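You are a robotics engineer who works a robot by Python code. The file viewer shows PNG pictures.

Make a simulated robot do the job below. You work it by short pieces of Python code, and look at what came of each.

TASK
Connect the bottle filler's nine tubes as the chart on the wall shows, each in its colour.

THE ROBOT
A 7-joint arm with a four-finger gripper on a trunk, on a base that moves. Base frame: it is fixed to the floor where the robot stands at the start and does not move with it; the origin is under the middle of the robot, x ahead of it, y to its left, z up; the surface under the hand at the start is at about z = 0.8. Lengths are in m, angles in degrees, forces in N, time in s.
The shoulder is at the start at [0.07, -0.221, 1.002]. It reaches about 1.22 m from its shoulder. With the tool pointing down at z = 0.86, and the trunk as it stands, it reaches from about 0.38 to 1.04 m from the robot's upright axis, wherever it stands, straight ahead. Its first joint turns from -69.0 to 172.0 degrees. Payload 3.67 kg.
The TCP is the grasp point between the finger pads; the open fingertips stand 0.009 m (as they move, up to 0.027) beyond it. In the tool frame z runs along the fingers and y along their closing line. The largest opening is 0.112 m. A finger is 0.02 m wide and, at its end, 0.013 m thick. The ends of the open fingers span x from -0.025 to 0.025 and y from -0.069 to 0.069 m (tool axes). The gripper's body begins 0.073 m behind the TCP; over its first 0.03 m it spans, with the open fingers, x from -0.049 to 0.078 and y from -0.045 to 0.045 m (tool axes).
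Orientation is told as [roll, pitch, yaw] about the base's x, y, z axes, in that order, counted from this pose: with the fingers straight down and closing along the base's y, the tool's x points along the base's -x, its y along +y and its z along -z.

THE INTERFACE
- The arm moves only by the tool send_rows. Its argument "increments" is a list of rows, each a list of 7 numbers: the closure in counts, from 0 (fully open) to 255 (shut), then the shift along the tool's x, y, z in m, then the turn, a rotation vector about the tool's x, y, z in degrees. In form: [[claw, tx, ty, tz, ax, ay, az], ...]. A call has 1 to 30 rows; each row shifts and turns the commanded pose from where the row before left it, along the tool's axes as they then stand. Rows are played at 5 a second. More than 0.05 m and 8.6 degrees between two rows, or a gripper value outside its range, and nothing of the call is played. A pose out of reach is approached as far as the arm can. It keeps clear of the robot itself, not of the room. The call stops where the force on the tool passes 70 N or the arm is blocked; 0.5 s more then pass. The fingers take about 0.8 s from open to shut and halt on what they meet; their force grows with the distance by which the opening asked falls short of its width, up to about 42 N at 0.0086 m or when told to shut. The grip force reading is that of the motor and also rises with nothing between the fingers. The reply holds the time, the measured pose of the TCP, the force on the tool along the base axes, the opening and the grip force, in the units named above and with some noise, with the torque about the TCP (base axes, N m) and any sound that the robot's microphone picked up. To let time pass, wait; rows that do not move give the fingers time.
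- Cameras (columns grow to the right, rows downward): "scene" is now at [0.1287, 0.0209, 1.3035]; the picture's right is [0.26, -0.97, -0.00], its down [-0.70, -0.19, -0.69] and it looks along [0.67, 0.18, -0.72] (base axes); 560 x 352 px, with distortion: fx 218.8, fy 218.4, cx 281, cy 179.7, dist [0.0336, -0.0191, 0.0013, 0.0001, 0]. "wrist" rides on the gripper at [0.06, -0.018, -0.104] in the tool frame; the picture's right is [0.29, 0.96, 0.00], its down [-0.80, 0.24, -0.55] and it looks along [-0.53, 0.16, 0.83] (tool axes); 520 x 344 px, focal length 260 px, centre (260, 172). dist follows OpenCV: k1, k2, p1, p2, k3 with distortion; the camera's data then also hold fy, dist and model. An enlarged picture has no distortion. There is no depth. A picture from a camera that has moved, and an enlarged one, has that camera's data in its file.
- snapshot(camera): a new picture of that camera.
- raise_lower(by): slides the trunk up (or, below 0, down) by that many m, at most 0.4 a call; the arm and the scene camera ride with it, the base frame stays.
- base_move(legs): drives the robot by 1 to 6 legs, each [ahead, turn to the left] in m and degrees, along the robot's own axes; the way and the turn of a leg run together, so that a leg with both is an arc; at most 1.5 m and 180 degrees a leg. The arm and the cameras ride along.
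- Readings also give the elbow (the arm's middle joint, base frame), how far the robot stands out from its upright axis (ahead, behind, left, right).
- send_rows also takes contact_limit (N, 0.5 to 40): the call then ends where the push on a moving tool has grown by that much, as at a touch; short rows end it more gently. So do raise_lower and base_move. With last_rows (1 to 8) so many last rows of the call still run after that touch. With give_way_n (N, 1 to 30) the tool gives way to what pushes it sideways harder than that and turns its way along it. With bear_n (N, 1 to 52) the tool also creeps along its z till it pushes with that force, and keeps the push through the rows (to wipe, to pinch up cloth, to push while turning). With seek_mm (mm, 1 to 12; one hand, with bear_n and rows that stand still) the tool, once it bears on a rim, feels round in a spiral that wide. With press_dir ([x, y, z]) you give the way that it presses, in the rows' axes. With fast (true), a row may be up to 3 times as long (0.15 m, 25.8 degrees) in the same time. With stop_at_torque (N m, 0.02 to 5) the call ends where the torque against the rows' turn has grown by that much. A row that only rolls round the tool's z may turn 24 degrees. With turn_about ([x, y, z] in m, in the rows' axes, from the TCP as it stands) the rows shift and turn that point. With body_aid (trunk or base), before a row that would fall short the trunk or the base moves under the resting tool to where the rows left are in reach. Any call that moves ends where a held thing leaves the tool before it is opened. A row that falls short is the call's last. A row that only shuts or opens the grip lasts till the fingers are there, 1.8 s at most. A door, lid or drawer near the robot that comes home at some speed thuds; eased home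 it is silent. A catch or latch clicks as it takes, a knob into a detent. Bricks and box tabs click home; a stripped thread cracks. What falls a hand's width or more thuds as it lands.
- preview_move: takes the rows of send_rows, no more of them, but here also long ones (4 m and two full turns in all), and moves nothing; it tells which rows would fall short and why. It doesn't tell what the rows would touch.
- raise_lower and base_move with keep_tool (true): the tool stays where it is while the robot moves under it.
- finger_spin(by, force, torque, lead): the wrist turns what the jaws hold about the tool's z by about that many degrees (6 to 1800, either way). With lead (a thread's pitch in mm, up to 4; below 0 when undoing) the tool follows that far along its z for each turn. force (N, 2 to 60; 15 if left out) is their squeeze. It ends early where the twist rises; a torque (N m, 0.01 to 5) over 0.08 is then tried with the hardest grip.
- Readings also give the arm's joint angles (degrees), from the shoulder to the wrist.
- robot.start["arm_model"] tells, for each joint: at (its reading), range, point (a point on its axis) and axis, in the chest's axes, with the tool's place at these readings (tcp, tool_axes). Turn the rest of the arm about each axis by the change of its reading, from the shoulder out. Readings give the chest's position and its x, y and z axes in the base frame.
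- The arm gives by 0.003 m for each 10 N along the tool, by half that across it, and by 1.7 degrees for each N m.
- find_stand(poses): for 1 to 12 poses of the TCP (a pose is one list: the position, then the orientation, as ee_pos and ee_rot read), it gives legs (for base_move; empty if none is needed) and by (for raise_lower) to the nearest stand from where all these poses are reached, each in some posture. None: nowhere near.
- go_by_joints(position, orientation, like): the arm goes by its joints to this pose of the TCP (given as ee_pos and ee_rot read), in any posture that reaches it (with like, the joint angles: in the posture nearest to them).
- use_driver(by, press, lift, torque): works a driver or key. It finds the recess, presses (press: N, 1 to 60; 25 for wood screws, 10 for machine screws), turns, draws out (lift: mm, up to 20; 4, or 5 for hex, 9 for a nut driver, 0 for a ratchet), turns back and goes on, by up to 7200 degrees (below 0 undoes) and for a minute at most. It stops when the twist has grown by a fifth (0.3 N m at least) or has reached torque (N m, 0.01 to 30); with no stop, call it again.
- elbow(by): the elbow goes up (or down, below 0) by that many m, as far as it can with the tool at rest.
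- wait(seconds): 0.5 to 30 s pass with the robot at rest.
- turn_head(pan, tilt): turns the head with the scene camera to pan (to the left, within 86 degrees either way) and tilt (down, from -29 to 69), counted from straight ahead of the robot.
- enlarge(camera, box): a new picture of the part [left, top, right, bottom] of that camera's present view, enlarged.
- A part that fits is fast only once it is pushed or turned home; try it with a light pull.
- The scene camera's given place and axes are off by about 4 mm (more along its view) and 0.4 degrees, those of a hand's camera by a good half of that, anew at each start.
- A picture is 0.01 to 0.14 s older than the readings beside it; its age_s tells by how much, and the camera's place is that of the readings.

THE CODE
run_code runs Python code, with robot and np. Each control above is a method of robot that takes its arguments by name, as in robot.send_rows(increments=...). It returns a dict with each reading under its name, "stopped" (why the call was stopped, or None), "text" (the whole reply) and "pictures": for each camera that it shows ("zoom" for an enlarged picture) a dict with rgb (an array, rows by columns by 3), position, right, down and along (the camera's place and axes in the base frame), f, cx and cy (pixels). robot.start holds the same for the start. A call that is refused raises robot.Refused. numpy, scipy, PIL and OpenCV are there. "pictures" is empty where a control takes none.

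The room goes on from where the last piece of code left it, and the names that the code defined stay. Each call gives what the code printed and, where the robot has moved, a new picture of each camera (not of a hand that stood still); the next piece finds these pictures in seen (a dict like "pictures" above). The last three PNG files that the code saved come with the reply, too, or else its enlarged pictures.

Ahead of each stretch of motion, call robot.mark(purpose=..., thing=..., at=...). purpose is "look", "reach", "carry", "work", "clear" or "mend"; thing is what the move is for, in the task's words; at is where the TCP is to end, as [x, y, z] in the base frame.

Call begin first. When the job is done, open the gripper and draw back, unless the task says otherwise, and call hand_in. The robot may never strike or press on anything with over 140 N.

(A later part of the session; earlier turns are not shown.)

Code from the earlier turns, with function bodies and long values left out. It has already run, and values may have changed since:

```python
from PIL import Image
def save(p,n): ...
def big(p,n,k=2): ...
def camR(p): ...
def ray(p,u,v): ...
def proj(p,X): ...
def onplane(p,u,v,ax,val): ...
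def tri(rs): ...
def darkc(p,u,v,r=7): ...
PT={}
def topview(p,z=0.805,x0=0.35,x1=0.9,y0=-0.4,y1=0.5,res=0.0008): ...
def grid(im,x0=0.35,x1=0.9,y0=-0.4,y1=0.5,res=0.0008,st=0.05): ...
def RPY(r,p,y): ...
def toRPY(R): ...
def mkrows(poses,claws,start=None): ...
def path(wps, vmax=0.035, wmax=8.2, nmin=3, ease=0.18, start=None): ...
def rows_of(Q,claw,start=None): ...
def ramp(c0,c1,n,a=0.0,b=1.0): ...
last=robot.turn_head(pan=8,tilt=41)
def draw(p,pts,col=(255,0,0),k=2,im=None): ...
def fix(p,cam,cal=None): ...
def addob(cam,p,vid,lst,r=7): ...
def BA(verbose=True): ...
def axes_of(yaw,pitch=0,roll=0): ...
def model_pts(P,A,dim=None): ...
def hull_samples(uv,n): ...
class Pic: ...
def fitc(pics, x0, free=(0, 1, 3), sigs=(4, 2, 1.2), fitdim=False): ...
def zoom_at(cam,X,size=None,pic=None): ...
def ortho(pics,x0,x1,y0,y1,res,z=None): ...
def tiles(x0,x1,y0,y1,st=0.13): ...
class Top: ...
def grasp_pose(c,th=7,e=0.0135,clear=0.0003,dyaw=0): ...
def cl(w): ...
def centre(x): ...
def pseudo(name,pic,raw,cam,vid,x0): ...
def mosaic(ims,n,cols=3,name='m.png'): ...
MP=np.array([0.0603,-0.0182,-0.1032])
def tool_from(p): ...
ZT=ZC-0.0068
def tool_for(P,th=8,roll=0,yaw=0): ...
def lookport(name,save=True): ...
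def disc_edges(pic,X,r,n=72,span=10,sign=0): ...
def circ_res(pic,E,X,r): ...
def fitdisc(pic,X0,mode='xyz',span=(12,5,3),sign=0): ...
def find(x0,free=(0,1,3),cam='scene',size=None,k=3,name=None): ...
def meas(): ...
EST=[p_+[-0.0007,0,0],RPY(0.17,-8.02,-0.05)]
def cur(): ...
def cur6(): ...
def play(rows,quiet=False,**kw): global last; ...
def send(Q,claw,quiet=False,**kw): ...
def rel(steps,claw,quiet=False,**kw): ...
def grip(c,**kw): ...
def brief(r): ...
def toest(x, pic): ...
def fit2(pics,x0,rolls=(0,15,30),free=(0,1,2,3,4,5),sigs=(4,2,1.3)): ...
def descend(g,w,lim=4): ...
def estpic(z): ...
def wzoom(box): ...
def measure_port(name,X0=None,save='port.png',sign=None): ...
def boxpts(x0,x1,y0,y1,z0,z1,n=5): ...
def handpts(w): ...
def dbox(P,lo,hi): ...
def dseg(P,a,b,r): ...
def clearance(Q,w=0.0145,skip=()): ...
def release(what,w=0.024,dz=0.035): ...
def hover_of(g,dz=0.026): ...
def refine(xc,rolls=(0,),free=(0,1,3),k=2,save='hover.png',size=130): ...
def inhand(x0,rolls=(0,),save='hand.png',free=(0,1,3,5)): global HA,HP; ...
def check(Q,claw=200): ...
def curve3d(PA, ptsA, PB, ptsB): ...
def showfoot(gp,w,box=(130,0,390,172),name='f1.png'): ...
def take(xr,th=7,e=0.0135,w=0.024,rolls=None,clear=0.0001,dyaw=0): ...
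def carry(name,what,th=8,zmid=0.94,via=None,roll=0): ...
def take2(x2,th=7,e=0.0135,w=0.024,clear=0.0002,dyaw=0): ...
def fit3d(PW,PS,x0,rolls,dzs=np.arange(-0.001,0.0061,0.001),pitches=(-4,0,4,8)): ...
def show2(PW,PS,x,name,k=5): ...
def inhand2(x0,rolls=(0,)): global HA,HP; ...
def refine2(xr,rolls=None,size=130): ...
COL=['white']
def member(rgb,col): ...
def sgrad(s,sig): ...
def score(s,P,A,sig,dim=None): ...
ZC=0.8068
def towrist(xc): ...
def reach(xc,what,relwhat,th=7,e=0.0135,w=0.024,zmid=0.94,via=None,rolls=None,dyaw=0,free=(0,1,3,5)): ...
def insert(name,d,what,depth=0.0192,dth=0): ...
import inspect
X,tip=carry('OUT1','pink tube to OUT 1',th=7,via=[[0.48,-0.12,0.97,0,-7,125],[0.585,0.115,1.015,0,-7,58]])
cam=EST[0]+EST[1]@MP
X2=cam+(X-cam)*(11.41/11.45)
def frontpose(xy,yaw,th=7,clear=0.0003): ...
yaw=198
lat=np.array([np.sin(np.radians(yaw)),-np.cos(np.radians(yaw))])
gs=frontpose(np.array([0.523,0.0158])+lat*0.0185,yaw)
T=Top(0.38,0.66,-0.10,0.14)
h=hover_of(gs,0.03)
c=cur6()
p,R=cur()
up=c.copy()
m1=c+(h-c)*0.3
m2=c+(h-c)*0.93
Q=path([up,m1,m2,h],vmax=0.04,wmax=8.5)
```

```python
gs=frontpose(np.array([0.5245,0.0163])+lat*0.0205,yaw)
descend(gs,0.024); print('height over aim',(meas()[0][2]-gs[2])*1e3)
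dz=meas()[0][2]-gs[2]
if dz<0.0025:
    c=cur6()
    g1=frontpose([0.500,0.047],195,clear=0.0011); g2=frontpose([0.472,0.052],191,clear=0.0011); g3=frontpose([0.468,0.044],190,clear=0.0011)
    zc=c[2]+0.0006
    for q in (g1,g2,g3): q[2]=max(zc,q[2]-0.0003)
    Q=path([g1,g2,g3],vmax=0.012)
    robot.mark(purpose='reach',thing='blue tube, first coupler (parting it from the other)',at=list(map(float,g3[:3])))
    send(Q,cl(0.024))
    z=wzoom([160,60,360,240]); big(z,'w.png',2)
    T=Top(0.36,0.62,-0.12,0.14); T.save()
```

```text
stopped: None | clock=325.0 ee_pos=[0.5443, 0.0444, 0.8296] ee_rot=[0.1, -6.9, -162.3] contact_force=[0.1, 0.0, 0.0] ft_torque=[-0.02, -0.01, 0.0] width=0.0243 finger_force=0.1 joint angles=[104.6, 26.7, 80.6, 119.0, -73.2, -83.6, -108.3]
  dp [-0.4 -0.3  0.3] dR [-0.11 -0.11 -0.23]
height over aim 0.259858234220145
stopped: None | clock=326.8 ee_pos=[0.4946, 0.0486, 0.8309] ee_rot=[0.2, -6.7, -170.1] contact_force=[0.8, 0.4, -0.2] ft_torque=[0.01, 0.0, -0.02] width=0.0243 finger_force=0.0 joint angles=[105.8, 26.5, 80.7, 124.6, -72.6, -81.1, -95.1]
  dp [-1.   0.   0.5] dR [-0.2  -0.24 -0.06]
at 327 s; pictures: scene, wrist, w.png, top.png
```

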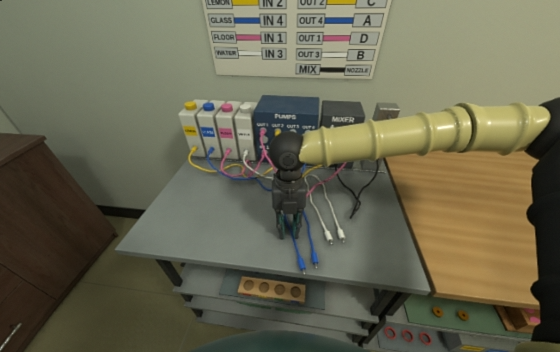

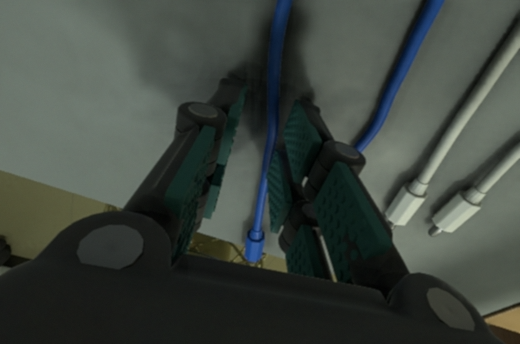

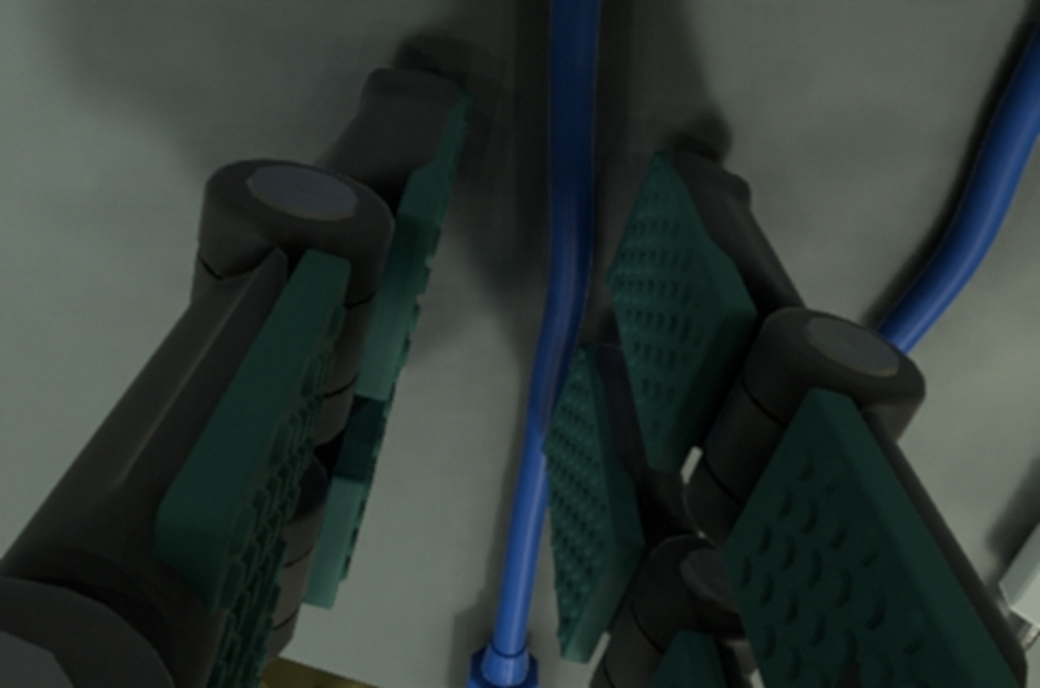

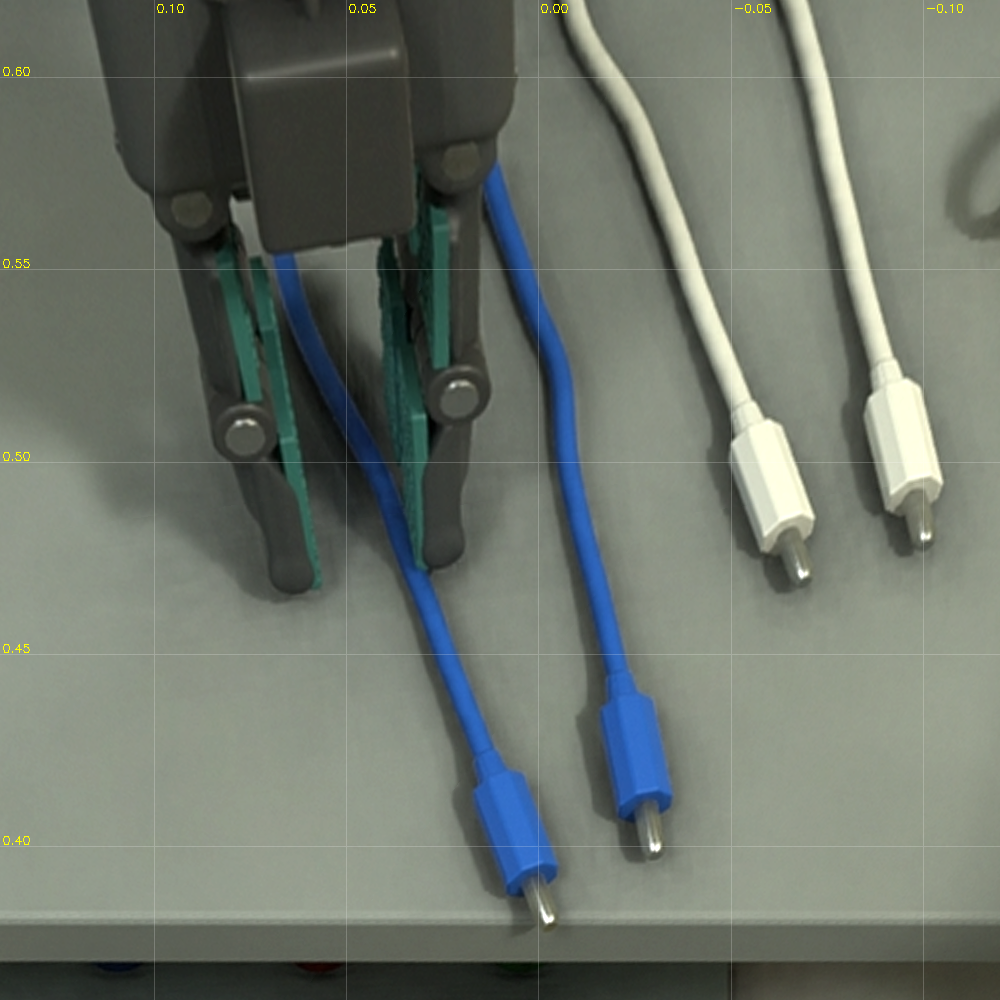

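```python
xc,im=find([0.391,0.001,ZC,199],free=(0,1,3,5)); Image.fromarray(im).save('c.png')
g=grasp_pose(np.r_[xc[:4],0,0],th=7,e=0.010); h=hover_of(g,0.018); c=cur6()
a=c+[0.001,-0.006,0.006,0,0,4]; b=c+(h-c)*0.35; b[1]-=0.002; b[2]=h[2]+0.002; b[5]=h[5]
Q=path([a,b,h],vmax=0.02); check(Q)
robot.mark(purpose='reach',thing='blue tube, first coupler',at=list(map(float,g[:3])))
send(Q,cl(0.024))
xc,im=find(xc,free=(0,1,3,5))
xr=refine(towrist(xc),rolls=(xc[5],),free=(0,1,3,5))
g=grasp_pose(np.r_[xr[:4],0,0],th=7,e=0.010); showfoot(g,0.024,box=(130,40,390,212))
T=Top(0.36,0.62,-0.12,0.14); T.foot(g,0.024); T.save()
```

```text
[  0.3893   0.0014   0.8068 200.7008   0.      -3.1553] 0.47
6 rows: every row is in reach
clear mm {'table': 18}
stopped: None | clock=328.3 ee_pos=[0.4242, 0.0139, 0.8488] ee_rot=[-0.1, -7.0, -159.2] contact_force=[-1.0, 0.7, 0.1] ft_torque=[-0.01, -0.01, 0.0] width=0.0243 finger_force=0.0 joint angles=[108.0, 29.6, 82.7, 134.3, -70.4, -81.6, -99.3]
  dp [-0.5 -0.4  0.5] dR [0.08 0.05 0.07]
 [  0.3894   0.0016   0.8068 200.09     0.      -4.1612] 0.47
wrist fit [  0.3893   0.0022   0.8078 201.1312   0.       1.1536] 0.5 d mm [-0.1  0.6  0. ] dyaw 1.0
at 328 s; pictures: scene, wrist, hover.png, f1.png, top.png
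```

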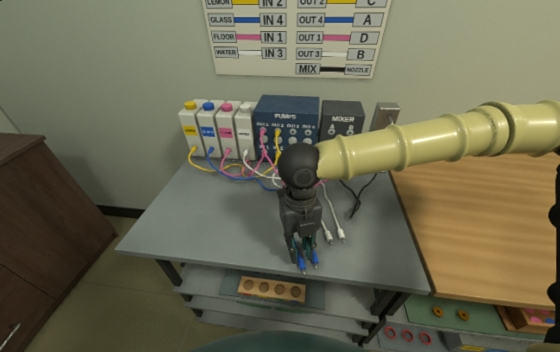

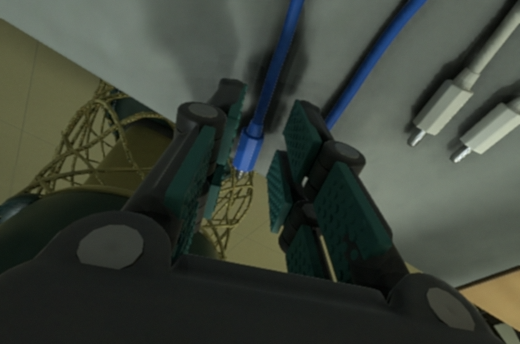

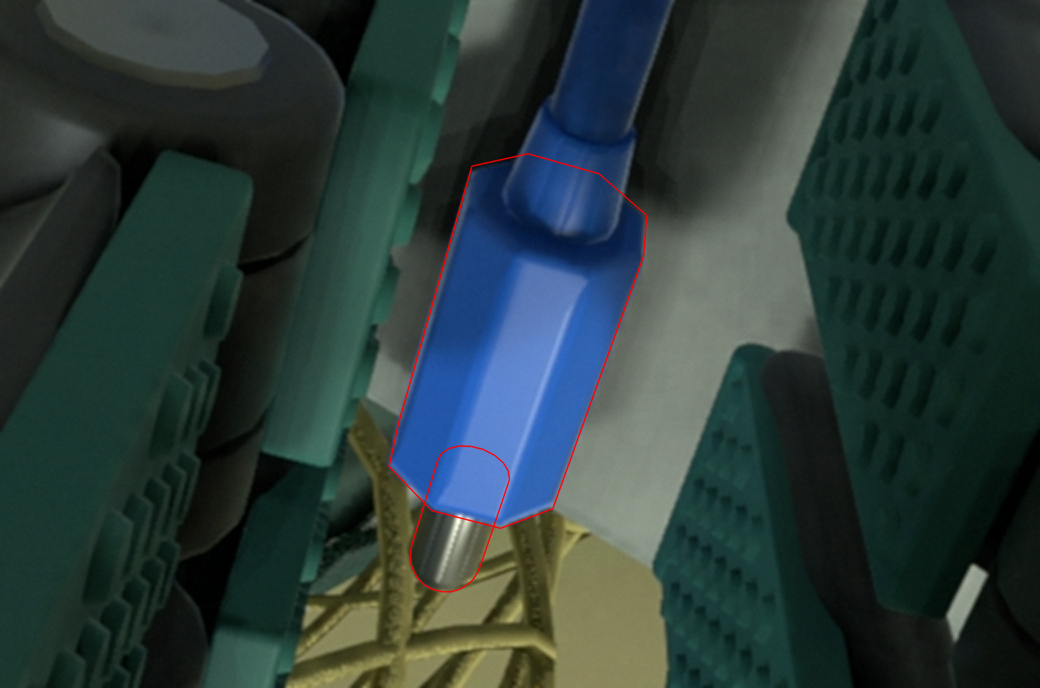

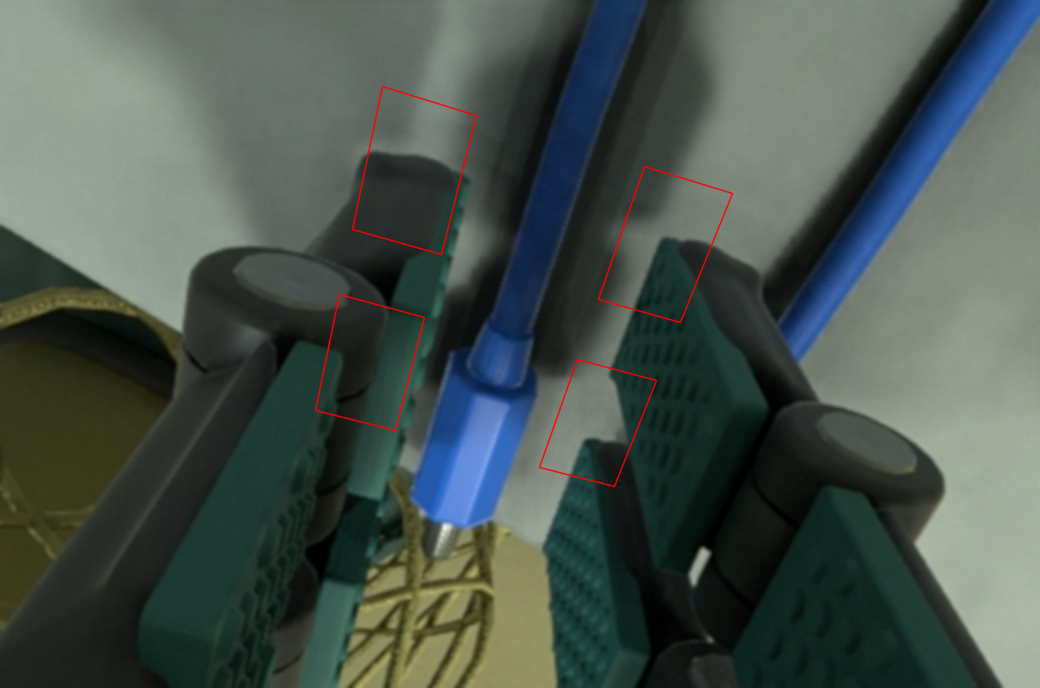

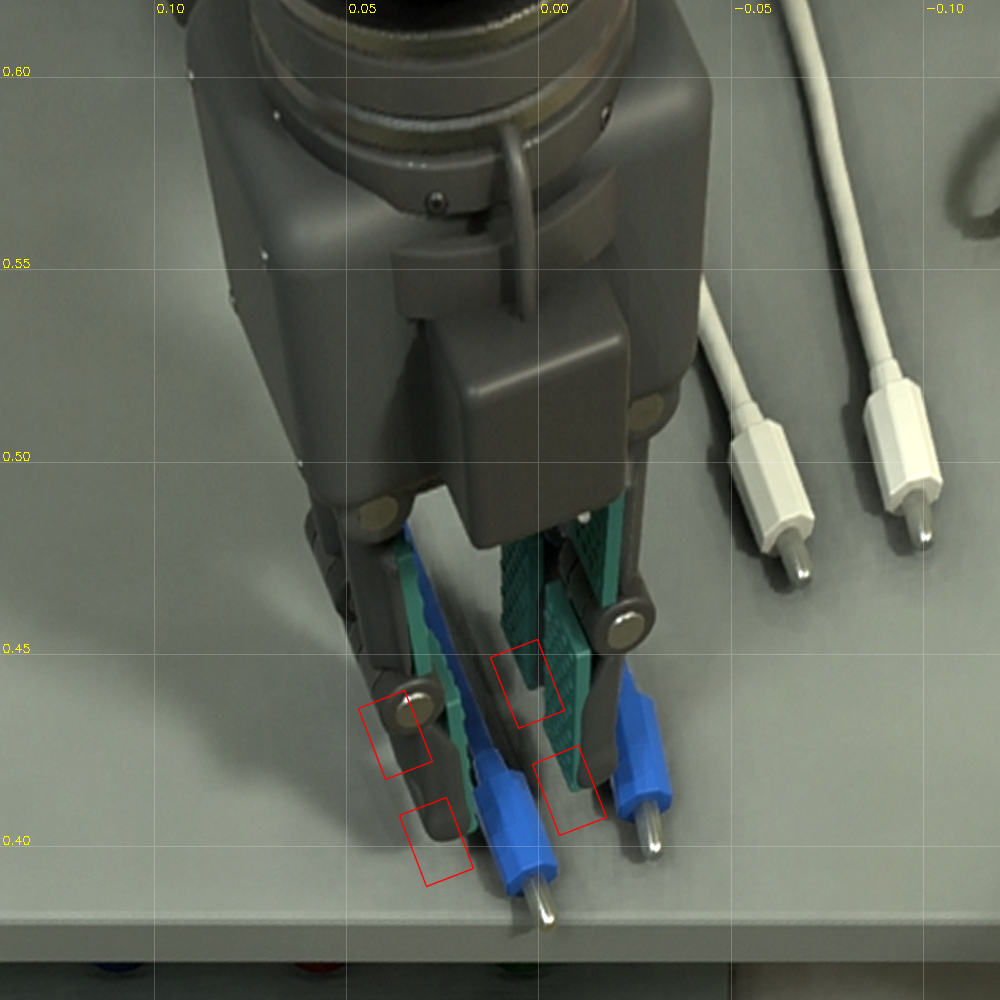

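```python
xr[2]=0.8074; xr[4]=0
x=take(xr,e=0.010,w=0.024)
clearance(tool_for(PT['A']+[0.001,0,0],th=7)); print(cur6())
```

```text
stopped: stopped in row 5: the force on the tool changed by as much as was asked; the commanded pose now lies on the row's line, as far along as the tool got | clock=330.1 ee_pos=[0.4248, 0.0166, 0.8297] ee_rot=[-0.1, -7.1, -158.7] contact_force=[0.3, -0.2, 0.2] ft_torque=[-0.02, -0.02, -0.01] width=0.0243 finger_force=0.0 joint angles=[106.3, 29.2, 81.6, 134.3, -72.7, -81.0, -99.3]
  dp [0.7 0.4 0.3] dR [-0.01  0.15  0.19]
height over aim mm 0.3
stopped: None | clock=330.6 ee_pos=[0.4257, 0.0161, 0.8306] ee_rot=[-0.1, -7.1, -158.7] contact_force=[0.5, 0.8, -0.7] ft_torque=[0.01, -0.02, 0.03] width=0.0138 finger_force=41.3 joint angles=[106.3, 29.1, 81.6, 134.3, -72.7, -81.0, -99.2]
  > mean force: [-0.07, -0.17, 0.32]
  dp [0.3 0.  0.5] dR [-0.01  0.2   0.11]
in hand [-35.2  -0.5  27.5] axis [-0.992 -0.004  0.123] roll 2.3 score 0.31
clear mm {'pump/mixer': 9}
[  0.4258   0.0163   0.8304  -0.0152  -7.0468 201.161 ]
at 331 s; pictures: scene, wrist, hand.png
```

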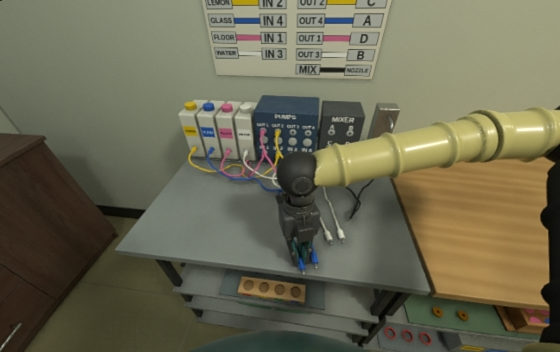

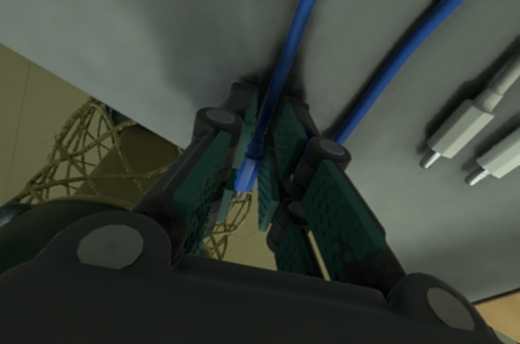

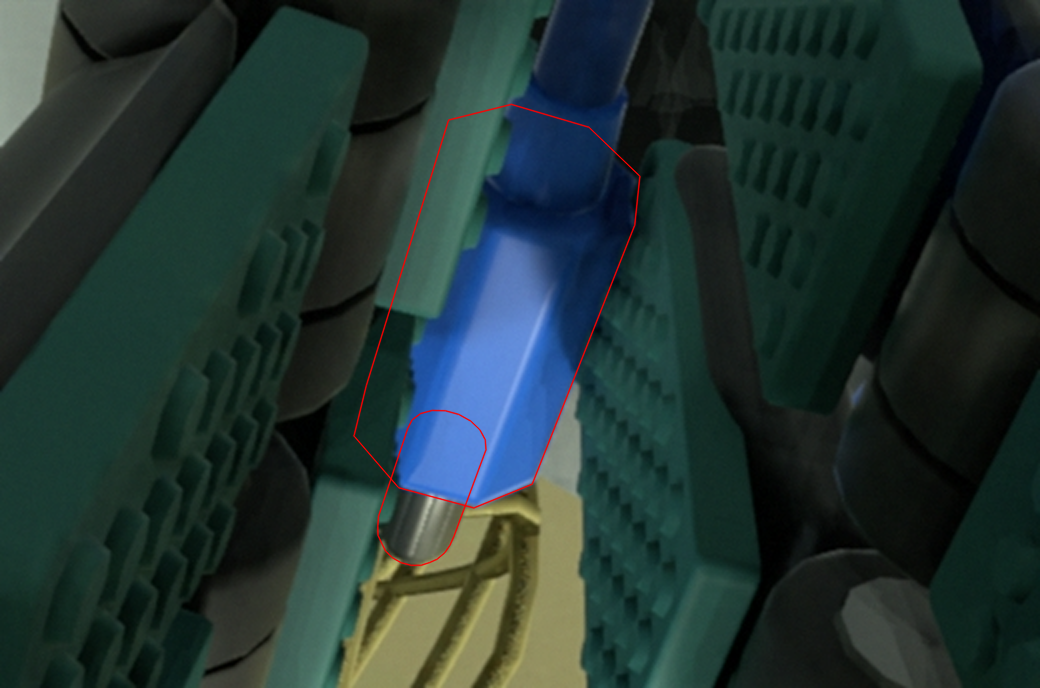

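```python
def carry2(name,what,wps,th=7):
    pre=tool_for(PT[name]-[0.025,0,0],th=th)
    Q=path([*wps,pre+[-0.03,0,0.012,0,0,8],pre],vmax=0.035,wmax=8.5)
    print('seated:',end=' '); clearance(tool_for(PT[name]+[0.001,0,0],th=th))
    if not check(Q,255): return None,None
    robot.mark(purpose='carry',thing=what,at=list(map(float,pre[:3])))
    send(Q,255); print('elbow',last['elbow'])
    return measure_port(name)
c=cur6()
X,tip=carry2('A','blue tube to A',[c+[0.025,0.01,0.012,0,0,-2],c+[0.068,0.03,0.028,0,0,-14],[0.54,0.06,0.935,0,-7,130],[0.625,-0.02,0.995,0,-7,55]])
T=Top(0.30,0.84,-0.30,0.2); T.save()
```

```text
seated: clear mm {'pump/mixer': 9}
26 rows: every row is in reach
clear mm {}
stopped: None | clock=336.3 ee_pos=[0.7386, -0.0571, 0.9751] ee_rot=[-0.4, -7.2, 0.0] contact_force=[0.7, 0.2, -0.4] ft_torque=[0.06, 0.01, 0.0] width=0.0138 finger_force=42.0 joint angles=[132.6, 27.5, 55.8, 101.8, -61.5, -70.6, 59.7]
  dp [-1.9  0.2 -0.5] dR [-0.36 -0.26 -0.04]
elbow [0.435, -0.4333, 1.3092]
A port [ 0.8026 -0.0583  0.9527] d [ 0.   0.  -0.4] radii [11.46  3.94] n 51 | port-tip mm [13.1 -0.  -0.1] axis [ 1.    -0.004  0.   ]
at 336 s; pictures: scene, wrist, port.png, top.png
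```

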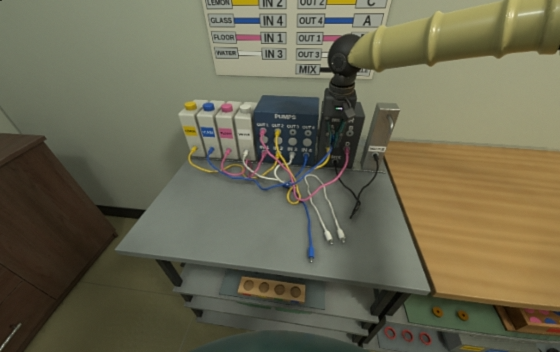

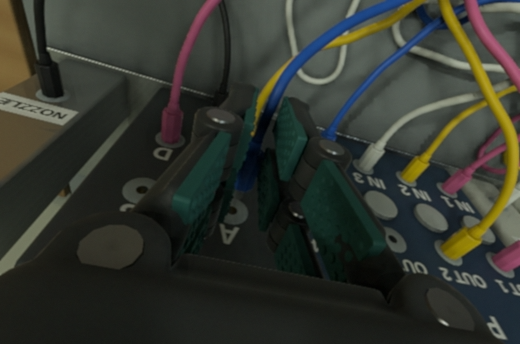

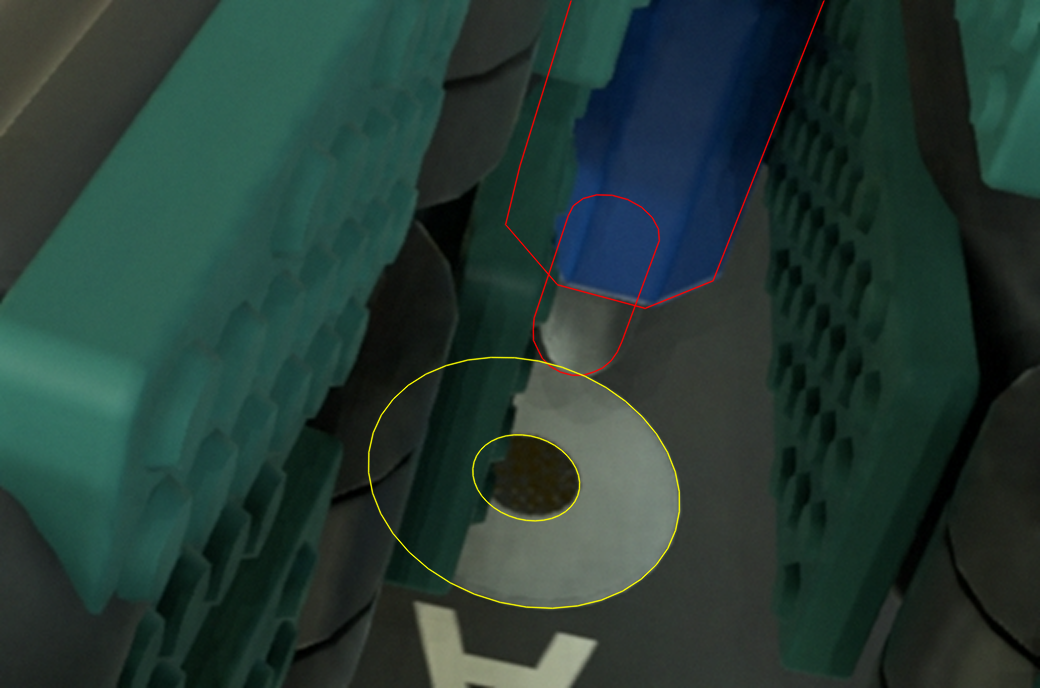

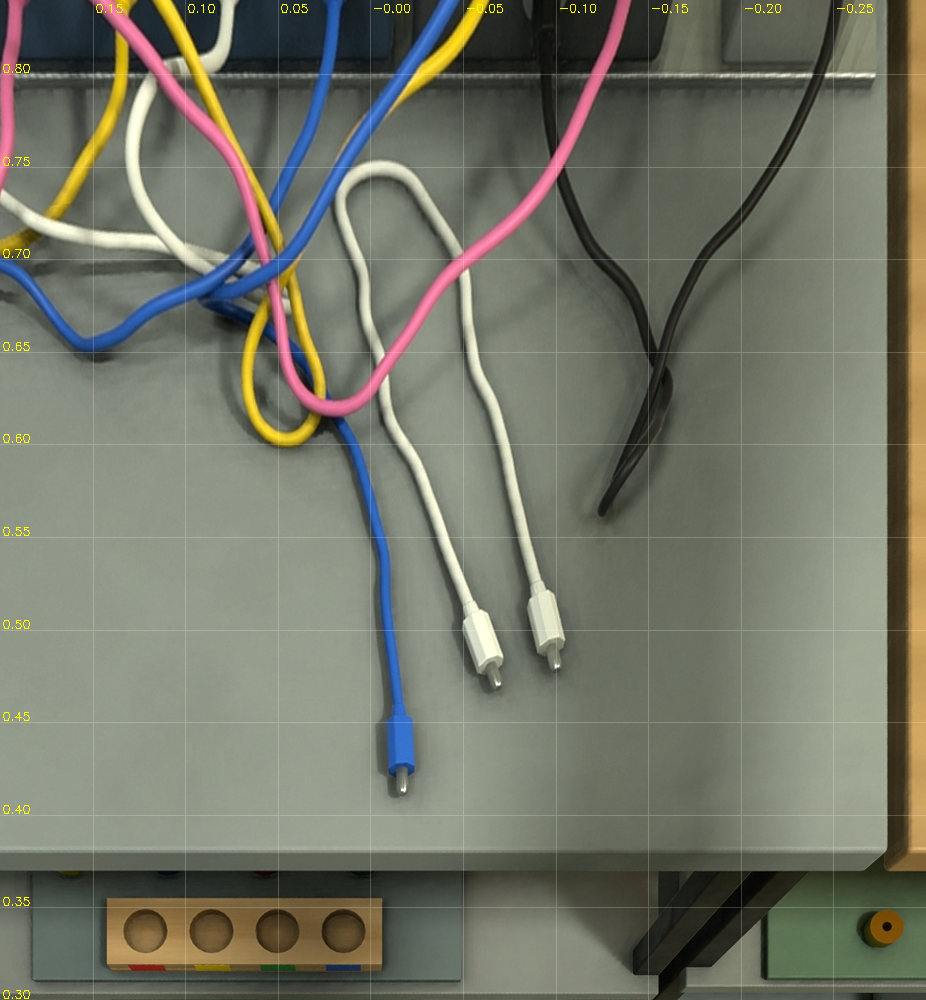

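```python
cam=EST[0]+EST[1]@MP; X2=cam+(X-cam)*(11.41/11.46)
ok=insert('A',X2-tip+[0,-0.0002,0],'blue tube into A',depth=0.0188)
xc,im=find([0.423,-0.016,ZC,182],free=(0,1,3,5)); Image.fromarray(im).save('c.png')
z=zoom_at('scene',np.array([0.66,0.05,0.84]),size=120); big(z,'s.png',2)
z=wzoom([300,0,520,146]); big(z,'w.png',2)
```

```text
stopped: None | clock=338.7 ee_pos=[0.7663, -0.0588, 0.9764] ee_rot=[-0.3, -6.3, 0.0] contact_force=[-15.9, -0.8, -2.3] ft_torque=[0.0, 0.35, -0.02] width=0.0138 finger_force=41.6 joint angles=[130.6, 26.3, 56.2, 96.9, -60.5, -72.1, 56.6]
  > heard: snap
  dp [-3.9 -0.8  0.2] dR [-0.23  0.74 -0.01]
snap True push 15.9 went [27.4 -1.1  0.6]
stopped: None | clock=339.6 ee_pos=[0.7649, -0.0594, 0.9759] ee_rot=[-0.2, -7.2, 0.0] contact_force=[3.8, 1.7, -2.2] ft_torque=[0.06, -0.01, 0.05] width=0.0138 finger_force=41.7 joint angles=[131.0, 26.5, 56.0, 97.8, -61.1, -71.2, 57.1]
  > mean force: [3.8, 1.36, -1.75]
  dp [ 2.8 -0.7 -0.4] dR [-0.1  -0.15 -0.01]
after pull: went [26.8 -1.  -0.1] expected 26.0
 [  0.4225  -0.0118   0.8068 188.0695   0.      -6.6829] 0.01
at 340 s; pictures: scene, wrist, c.png, s.png, w.png
```

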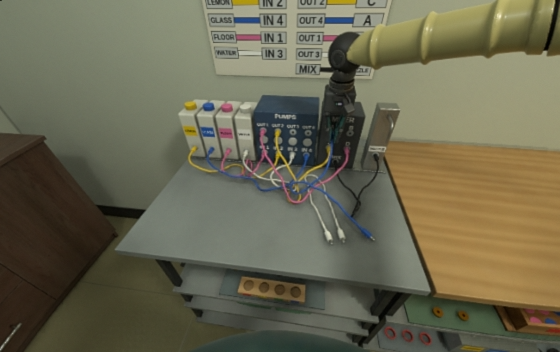

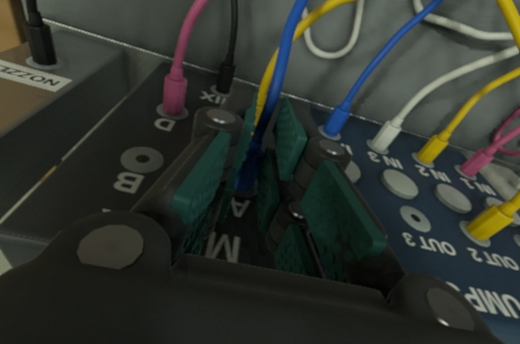

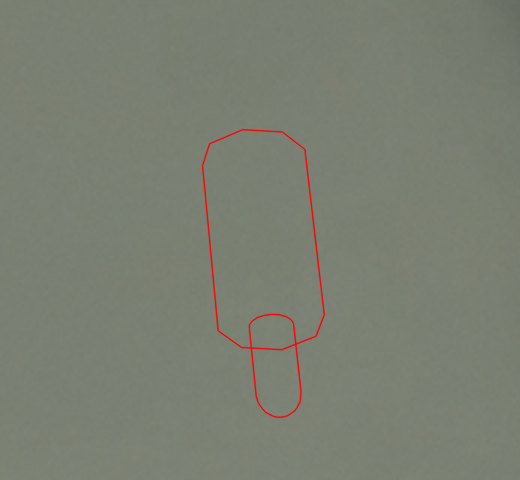

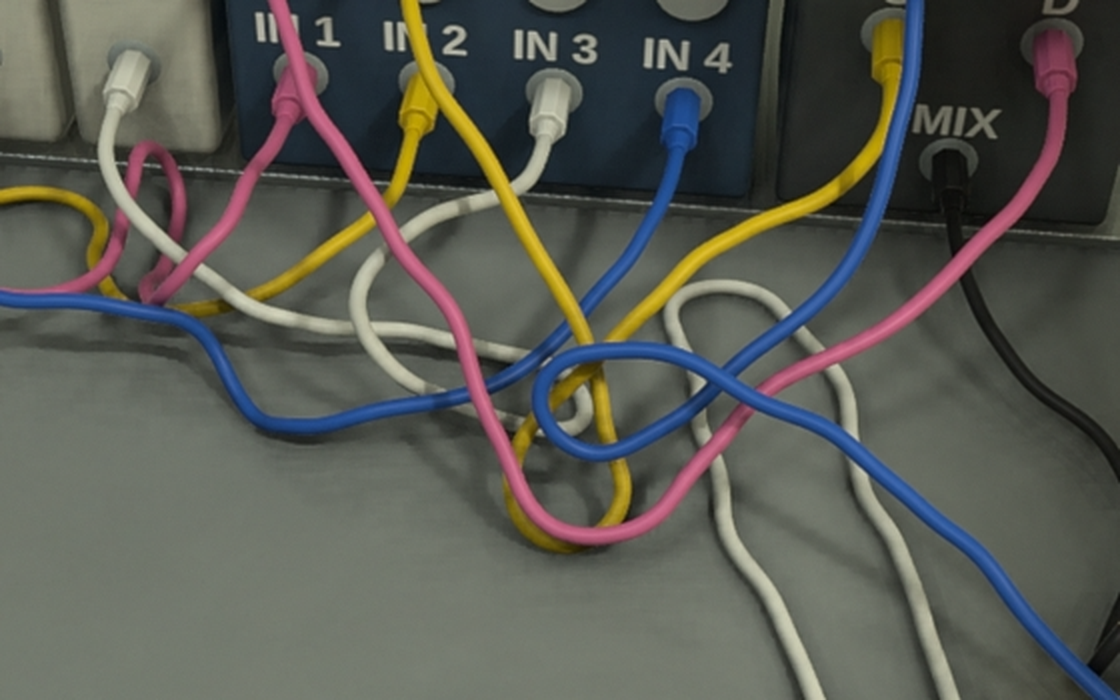

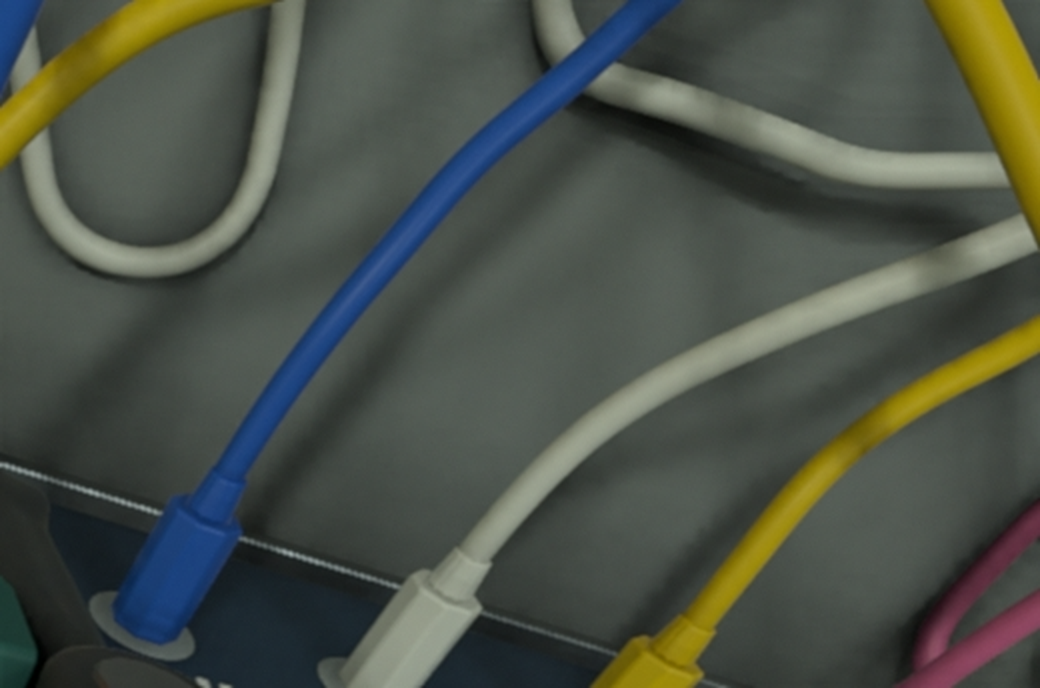

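```python
T=Top(0.38,0.76,-0.30,0.14); T.save()
z=zoom_at('scene',np.array([0.52,-0.14,0.81]),size=93); big(z,'s.png',2)
```

```text
at 340 s; pictures: top.png, s.png
```

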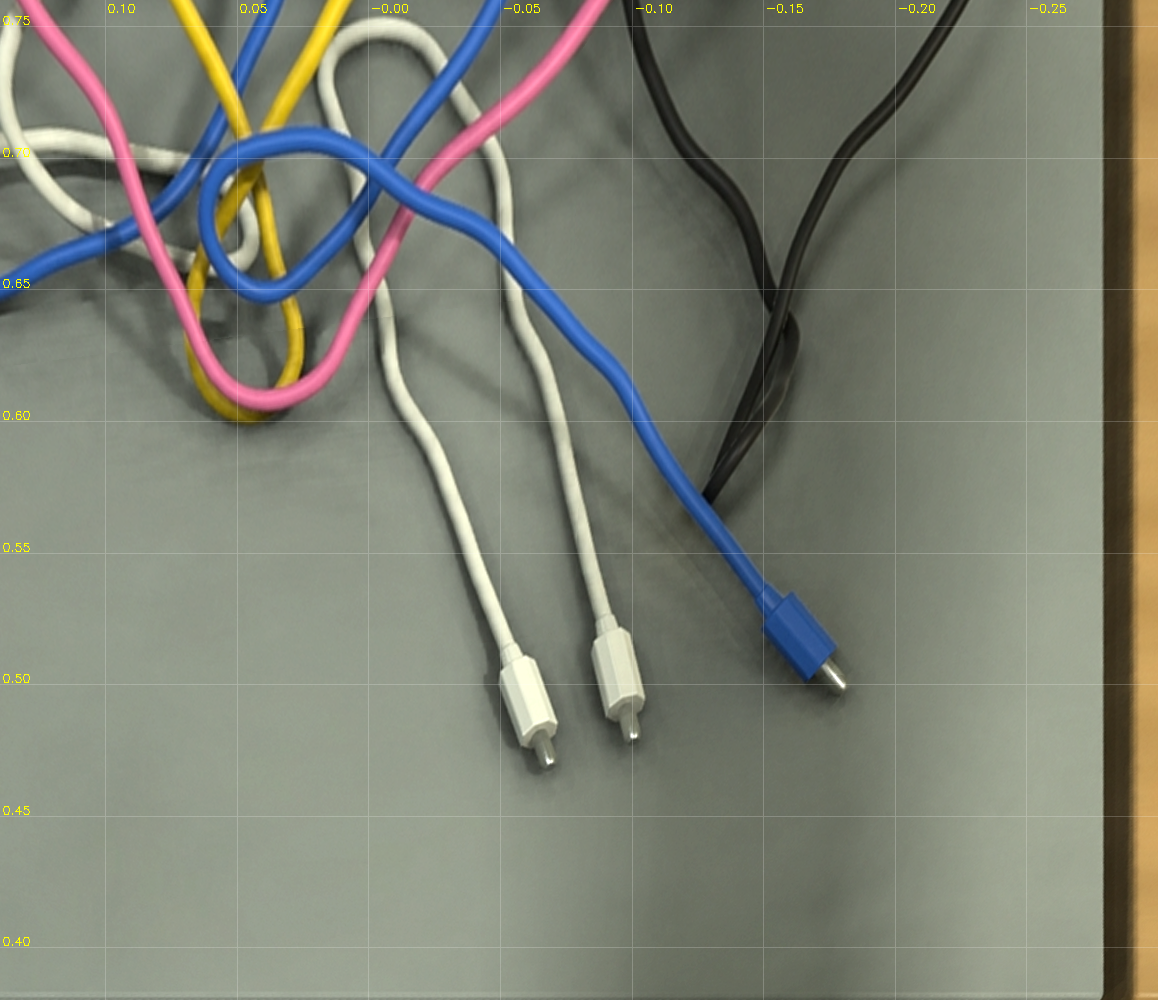

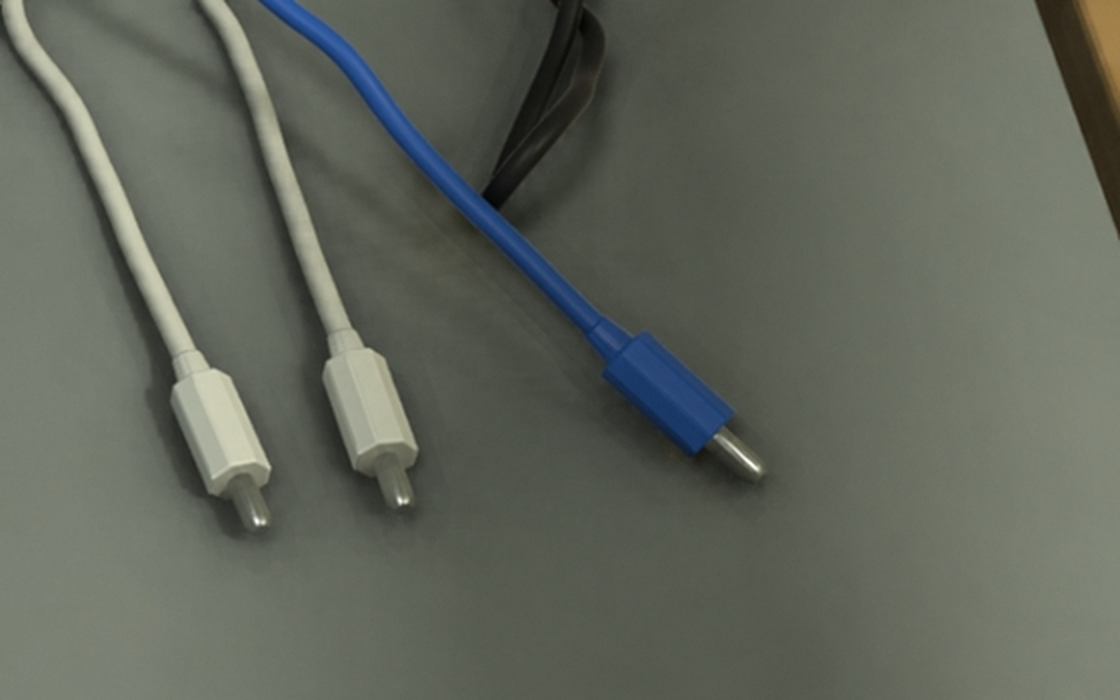

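```python
z=zoom_at('scene',np.array([0.515,-0.163,0.812])); PS=Pic(z,'s'); res=[]
for pt in (-35,-25,-15,15,25,35):
    zc=ZT+0.0028+0.0105*abs(np.sin(np.radians(pt)))+0.001
    x,sc=fitc([PS],np.array([0.506,-0.171,zc,218,pt,0.]),free=(0,1,3,4,5),sigs=(3,1.5)); res.append((sc,x)); print(pt,x,sc)
x=max(res,key=lambda r:r[0])[1]
Image.fromarray(PS.show([(x[:3],axes_of(*x[3:6]))],2)).save('c.png')
```

```text
-35 [  0.5029  -0.1702   0.8096 226.6054  -8.2908 -17.5625] 0.5055355705659799
-25 [  0.504   -0.1707   0.808  232.0898 -15.4147  28.513 ] 0.5055390066888936
-15 [  0.5055  -0.1712   0.8063 223.9001  -5.1683   6.9426] 0.5053324356021089
15 [  0.507   -0.1698   0.8063 211.5751   9.9332   5.7494] 0.48373208042259325
25 [  0.5059  -0.1692   0.808  211.5273  11.3932  24.2019] 0.48252440781597944
35 [  0.505   -0.1684   0.8096 210.0903  13.4893  26.888 ] 0.4812273705021047
at 340 s; pictures: c.png
```

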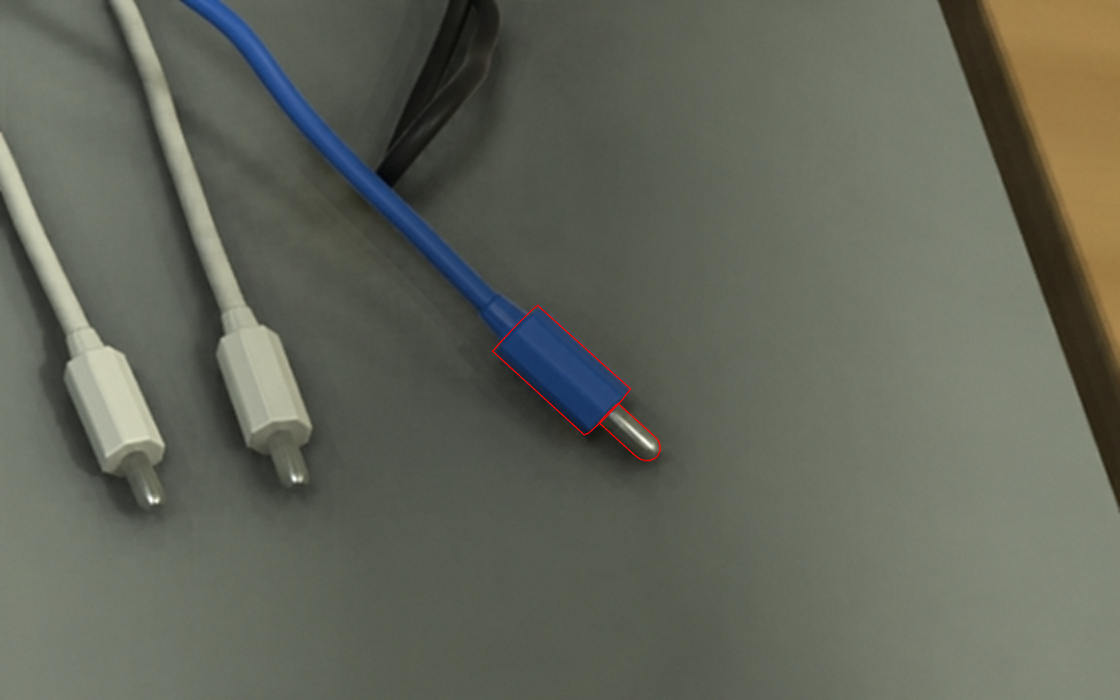

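```python
xc=np.array([0.504,-0.1707,0.808,230,-13,20.])
def pgrasp(x,e=0.010,rel=7,dep=0.0275):
    # tool pose that holds coupler x with the face at (-(0.025+e),0,dep) and 'rel' degrees between them
    th=rel+x[4]; R=RPY(0,-th,x[3]); return np.array([*(np.array(x[:3])-R@np.array([-(0.025+e),0,dep])),0,-th,x[3]])
g=pgrasp(xc); h=hover_of(g,0.032); c=cur6(); p,R=cur(); up=c.copy(); up[:3]=p-R[:,2]*0.035+[-0.004,0,0]; up[5]+=3
m1=c+(h-c)*0.35; m1[1]=-0.07; m1[2]=1.015; m1[5]=c[5]+(h[5]-c[5])*0.27
m2=c+(h-c)*0.97; m2[2]=0.93; m2[5]=c[5]+(h[5]-c[5])*0.8
Q=path([up,m1,m2,h],vmax=0.04,wmax=8.5); print(g,len(Q))
if check(Q) and len(Q)<=30:
    release('blue tube at A')
    robot.mark(purpose='reach',thing='blue tube, second coupler',at=list(map(float,g[:3])))
    send(Q,cl(0.024)); print(last['elbow'])
    T=Top(0.38,0.76,-0.30,0.14); T.save()
```

```text
[  0.5245  -0.1462   0.839    0.       6.     230.    ] 29
29 rows: every row is in reach
clear mm {}
stopped: None | clock=347.3 ee_pos=[0.5242, -0.1445, 0.8713] ee_rot=[0.1, 5.8, -130.3] contact_force=[0.3, 0.6, 0.1] ft_torque=[-0.02, -0.02, -0.02] width=0.0238 finger_force=0.1 joint angles=[111.9, 54.6, 78.9, 134.9, -79.2, -81.1, -150.9]
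  dp [-0.   2.3  0.7] dR [-0.25  0.03 -0.22]
[0.3785, -0.6244, 1.1163]
at 347 s; pictures: scene, wrist, top.png
```

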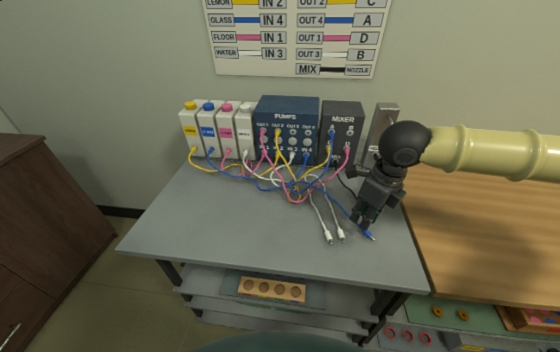

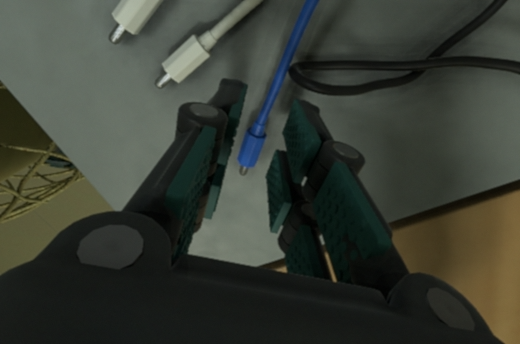

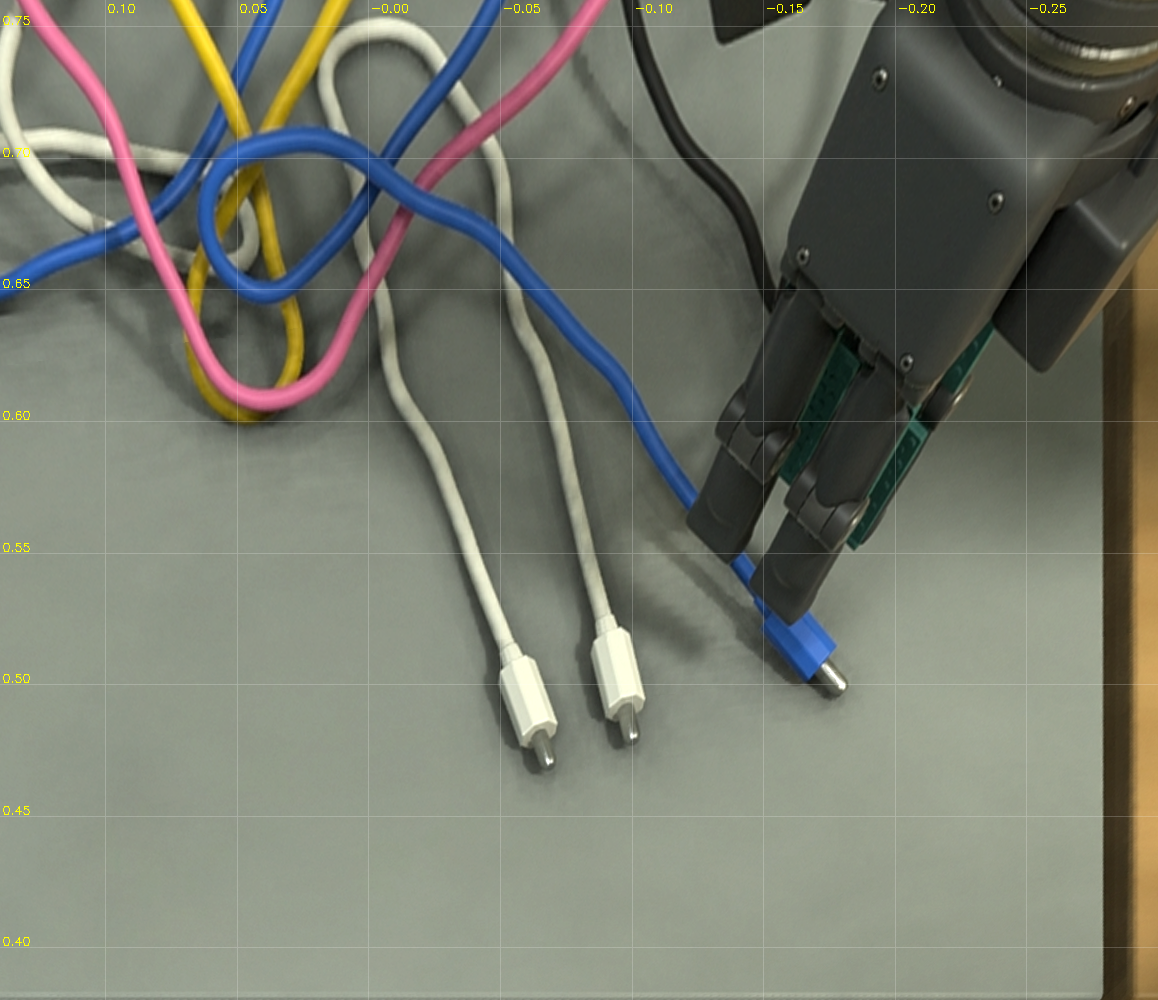

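```python
w=estpic(robot.snapshot(camera='wrist')['pictures']['wrist'])
u,v=proj(fix(w,'w'),centre(xc))[0]; size=130; l=np.clip(u-size/2,0,520-size); t=np.clip(v-size/3,0,344-size*0.66)
PW=Pic(wzoom([l,t,l+size,t+size*0.66]),'w'); PS2=Pic(zoom_at('scene',centre(xc)),'s')
xr,sc=fit3d(PW,PS2,xc,(0,15,30),dzs=np.arange(-0.001,0.0041,0.001),pitches=(-18,-12,-6)); print(xr,sc); show2(PW,PS2,xr,'hover.png',4)
g=pgrasp(xr,e=0.009); print(g)
PF=showfoot(g,0.024,box=(150,20,410,192))
# black loop tip by two rays
def ray(P_,uv):
    return P_.o, None
print([k for k in dir(PF) if not k.startswith('_')]); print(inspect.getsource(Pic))
```

```text
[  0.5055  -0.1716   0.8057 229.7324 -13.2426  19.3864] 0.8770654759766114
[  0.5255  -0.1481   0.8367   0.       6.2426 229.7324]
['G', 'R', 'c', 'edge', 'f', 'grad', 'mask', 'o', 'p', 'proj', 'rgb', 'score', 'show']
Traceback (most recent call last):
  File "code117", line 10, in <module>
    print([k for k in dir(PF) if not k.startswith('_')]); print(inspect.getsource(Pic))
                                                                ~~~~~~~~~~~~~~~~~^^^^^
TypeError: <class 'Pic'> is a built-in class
at 347 s; pictures: hover.png, f1.png
```

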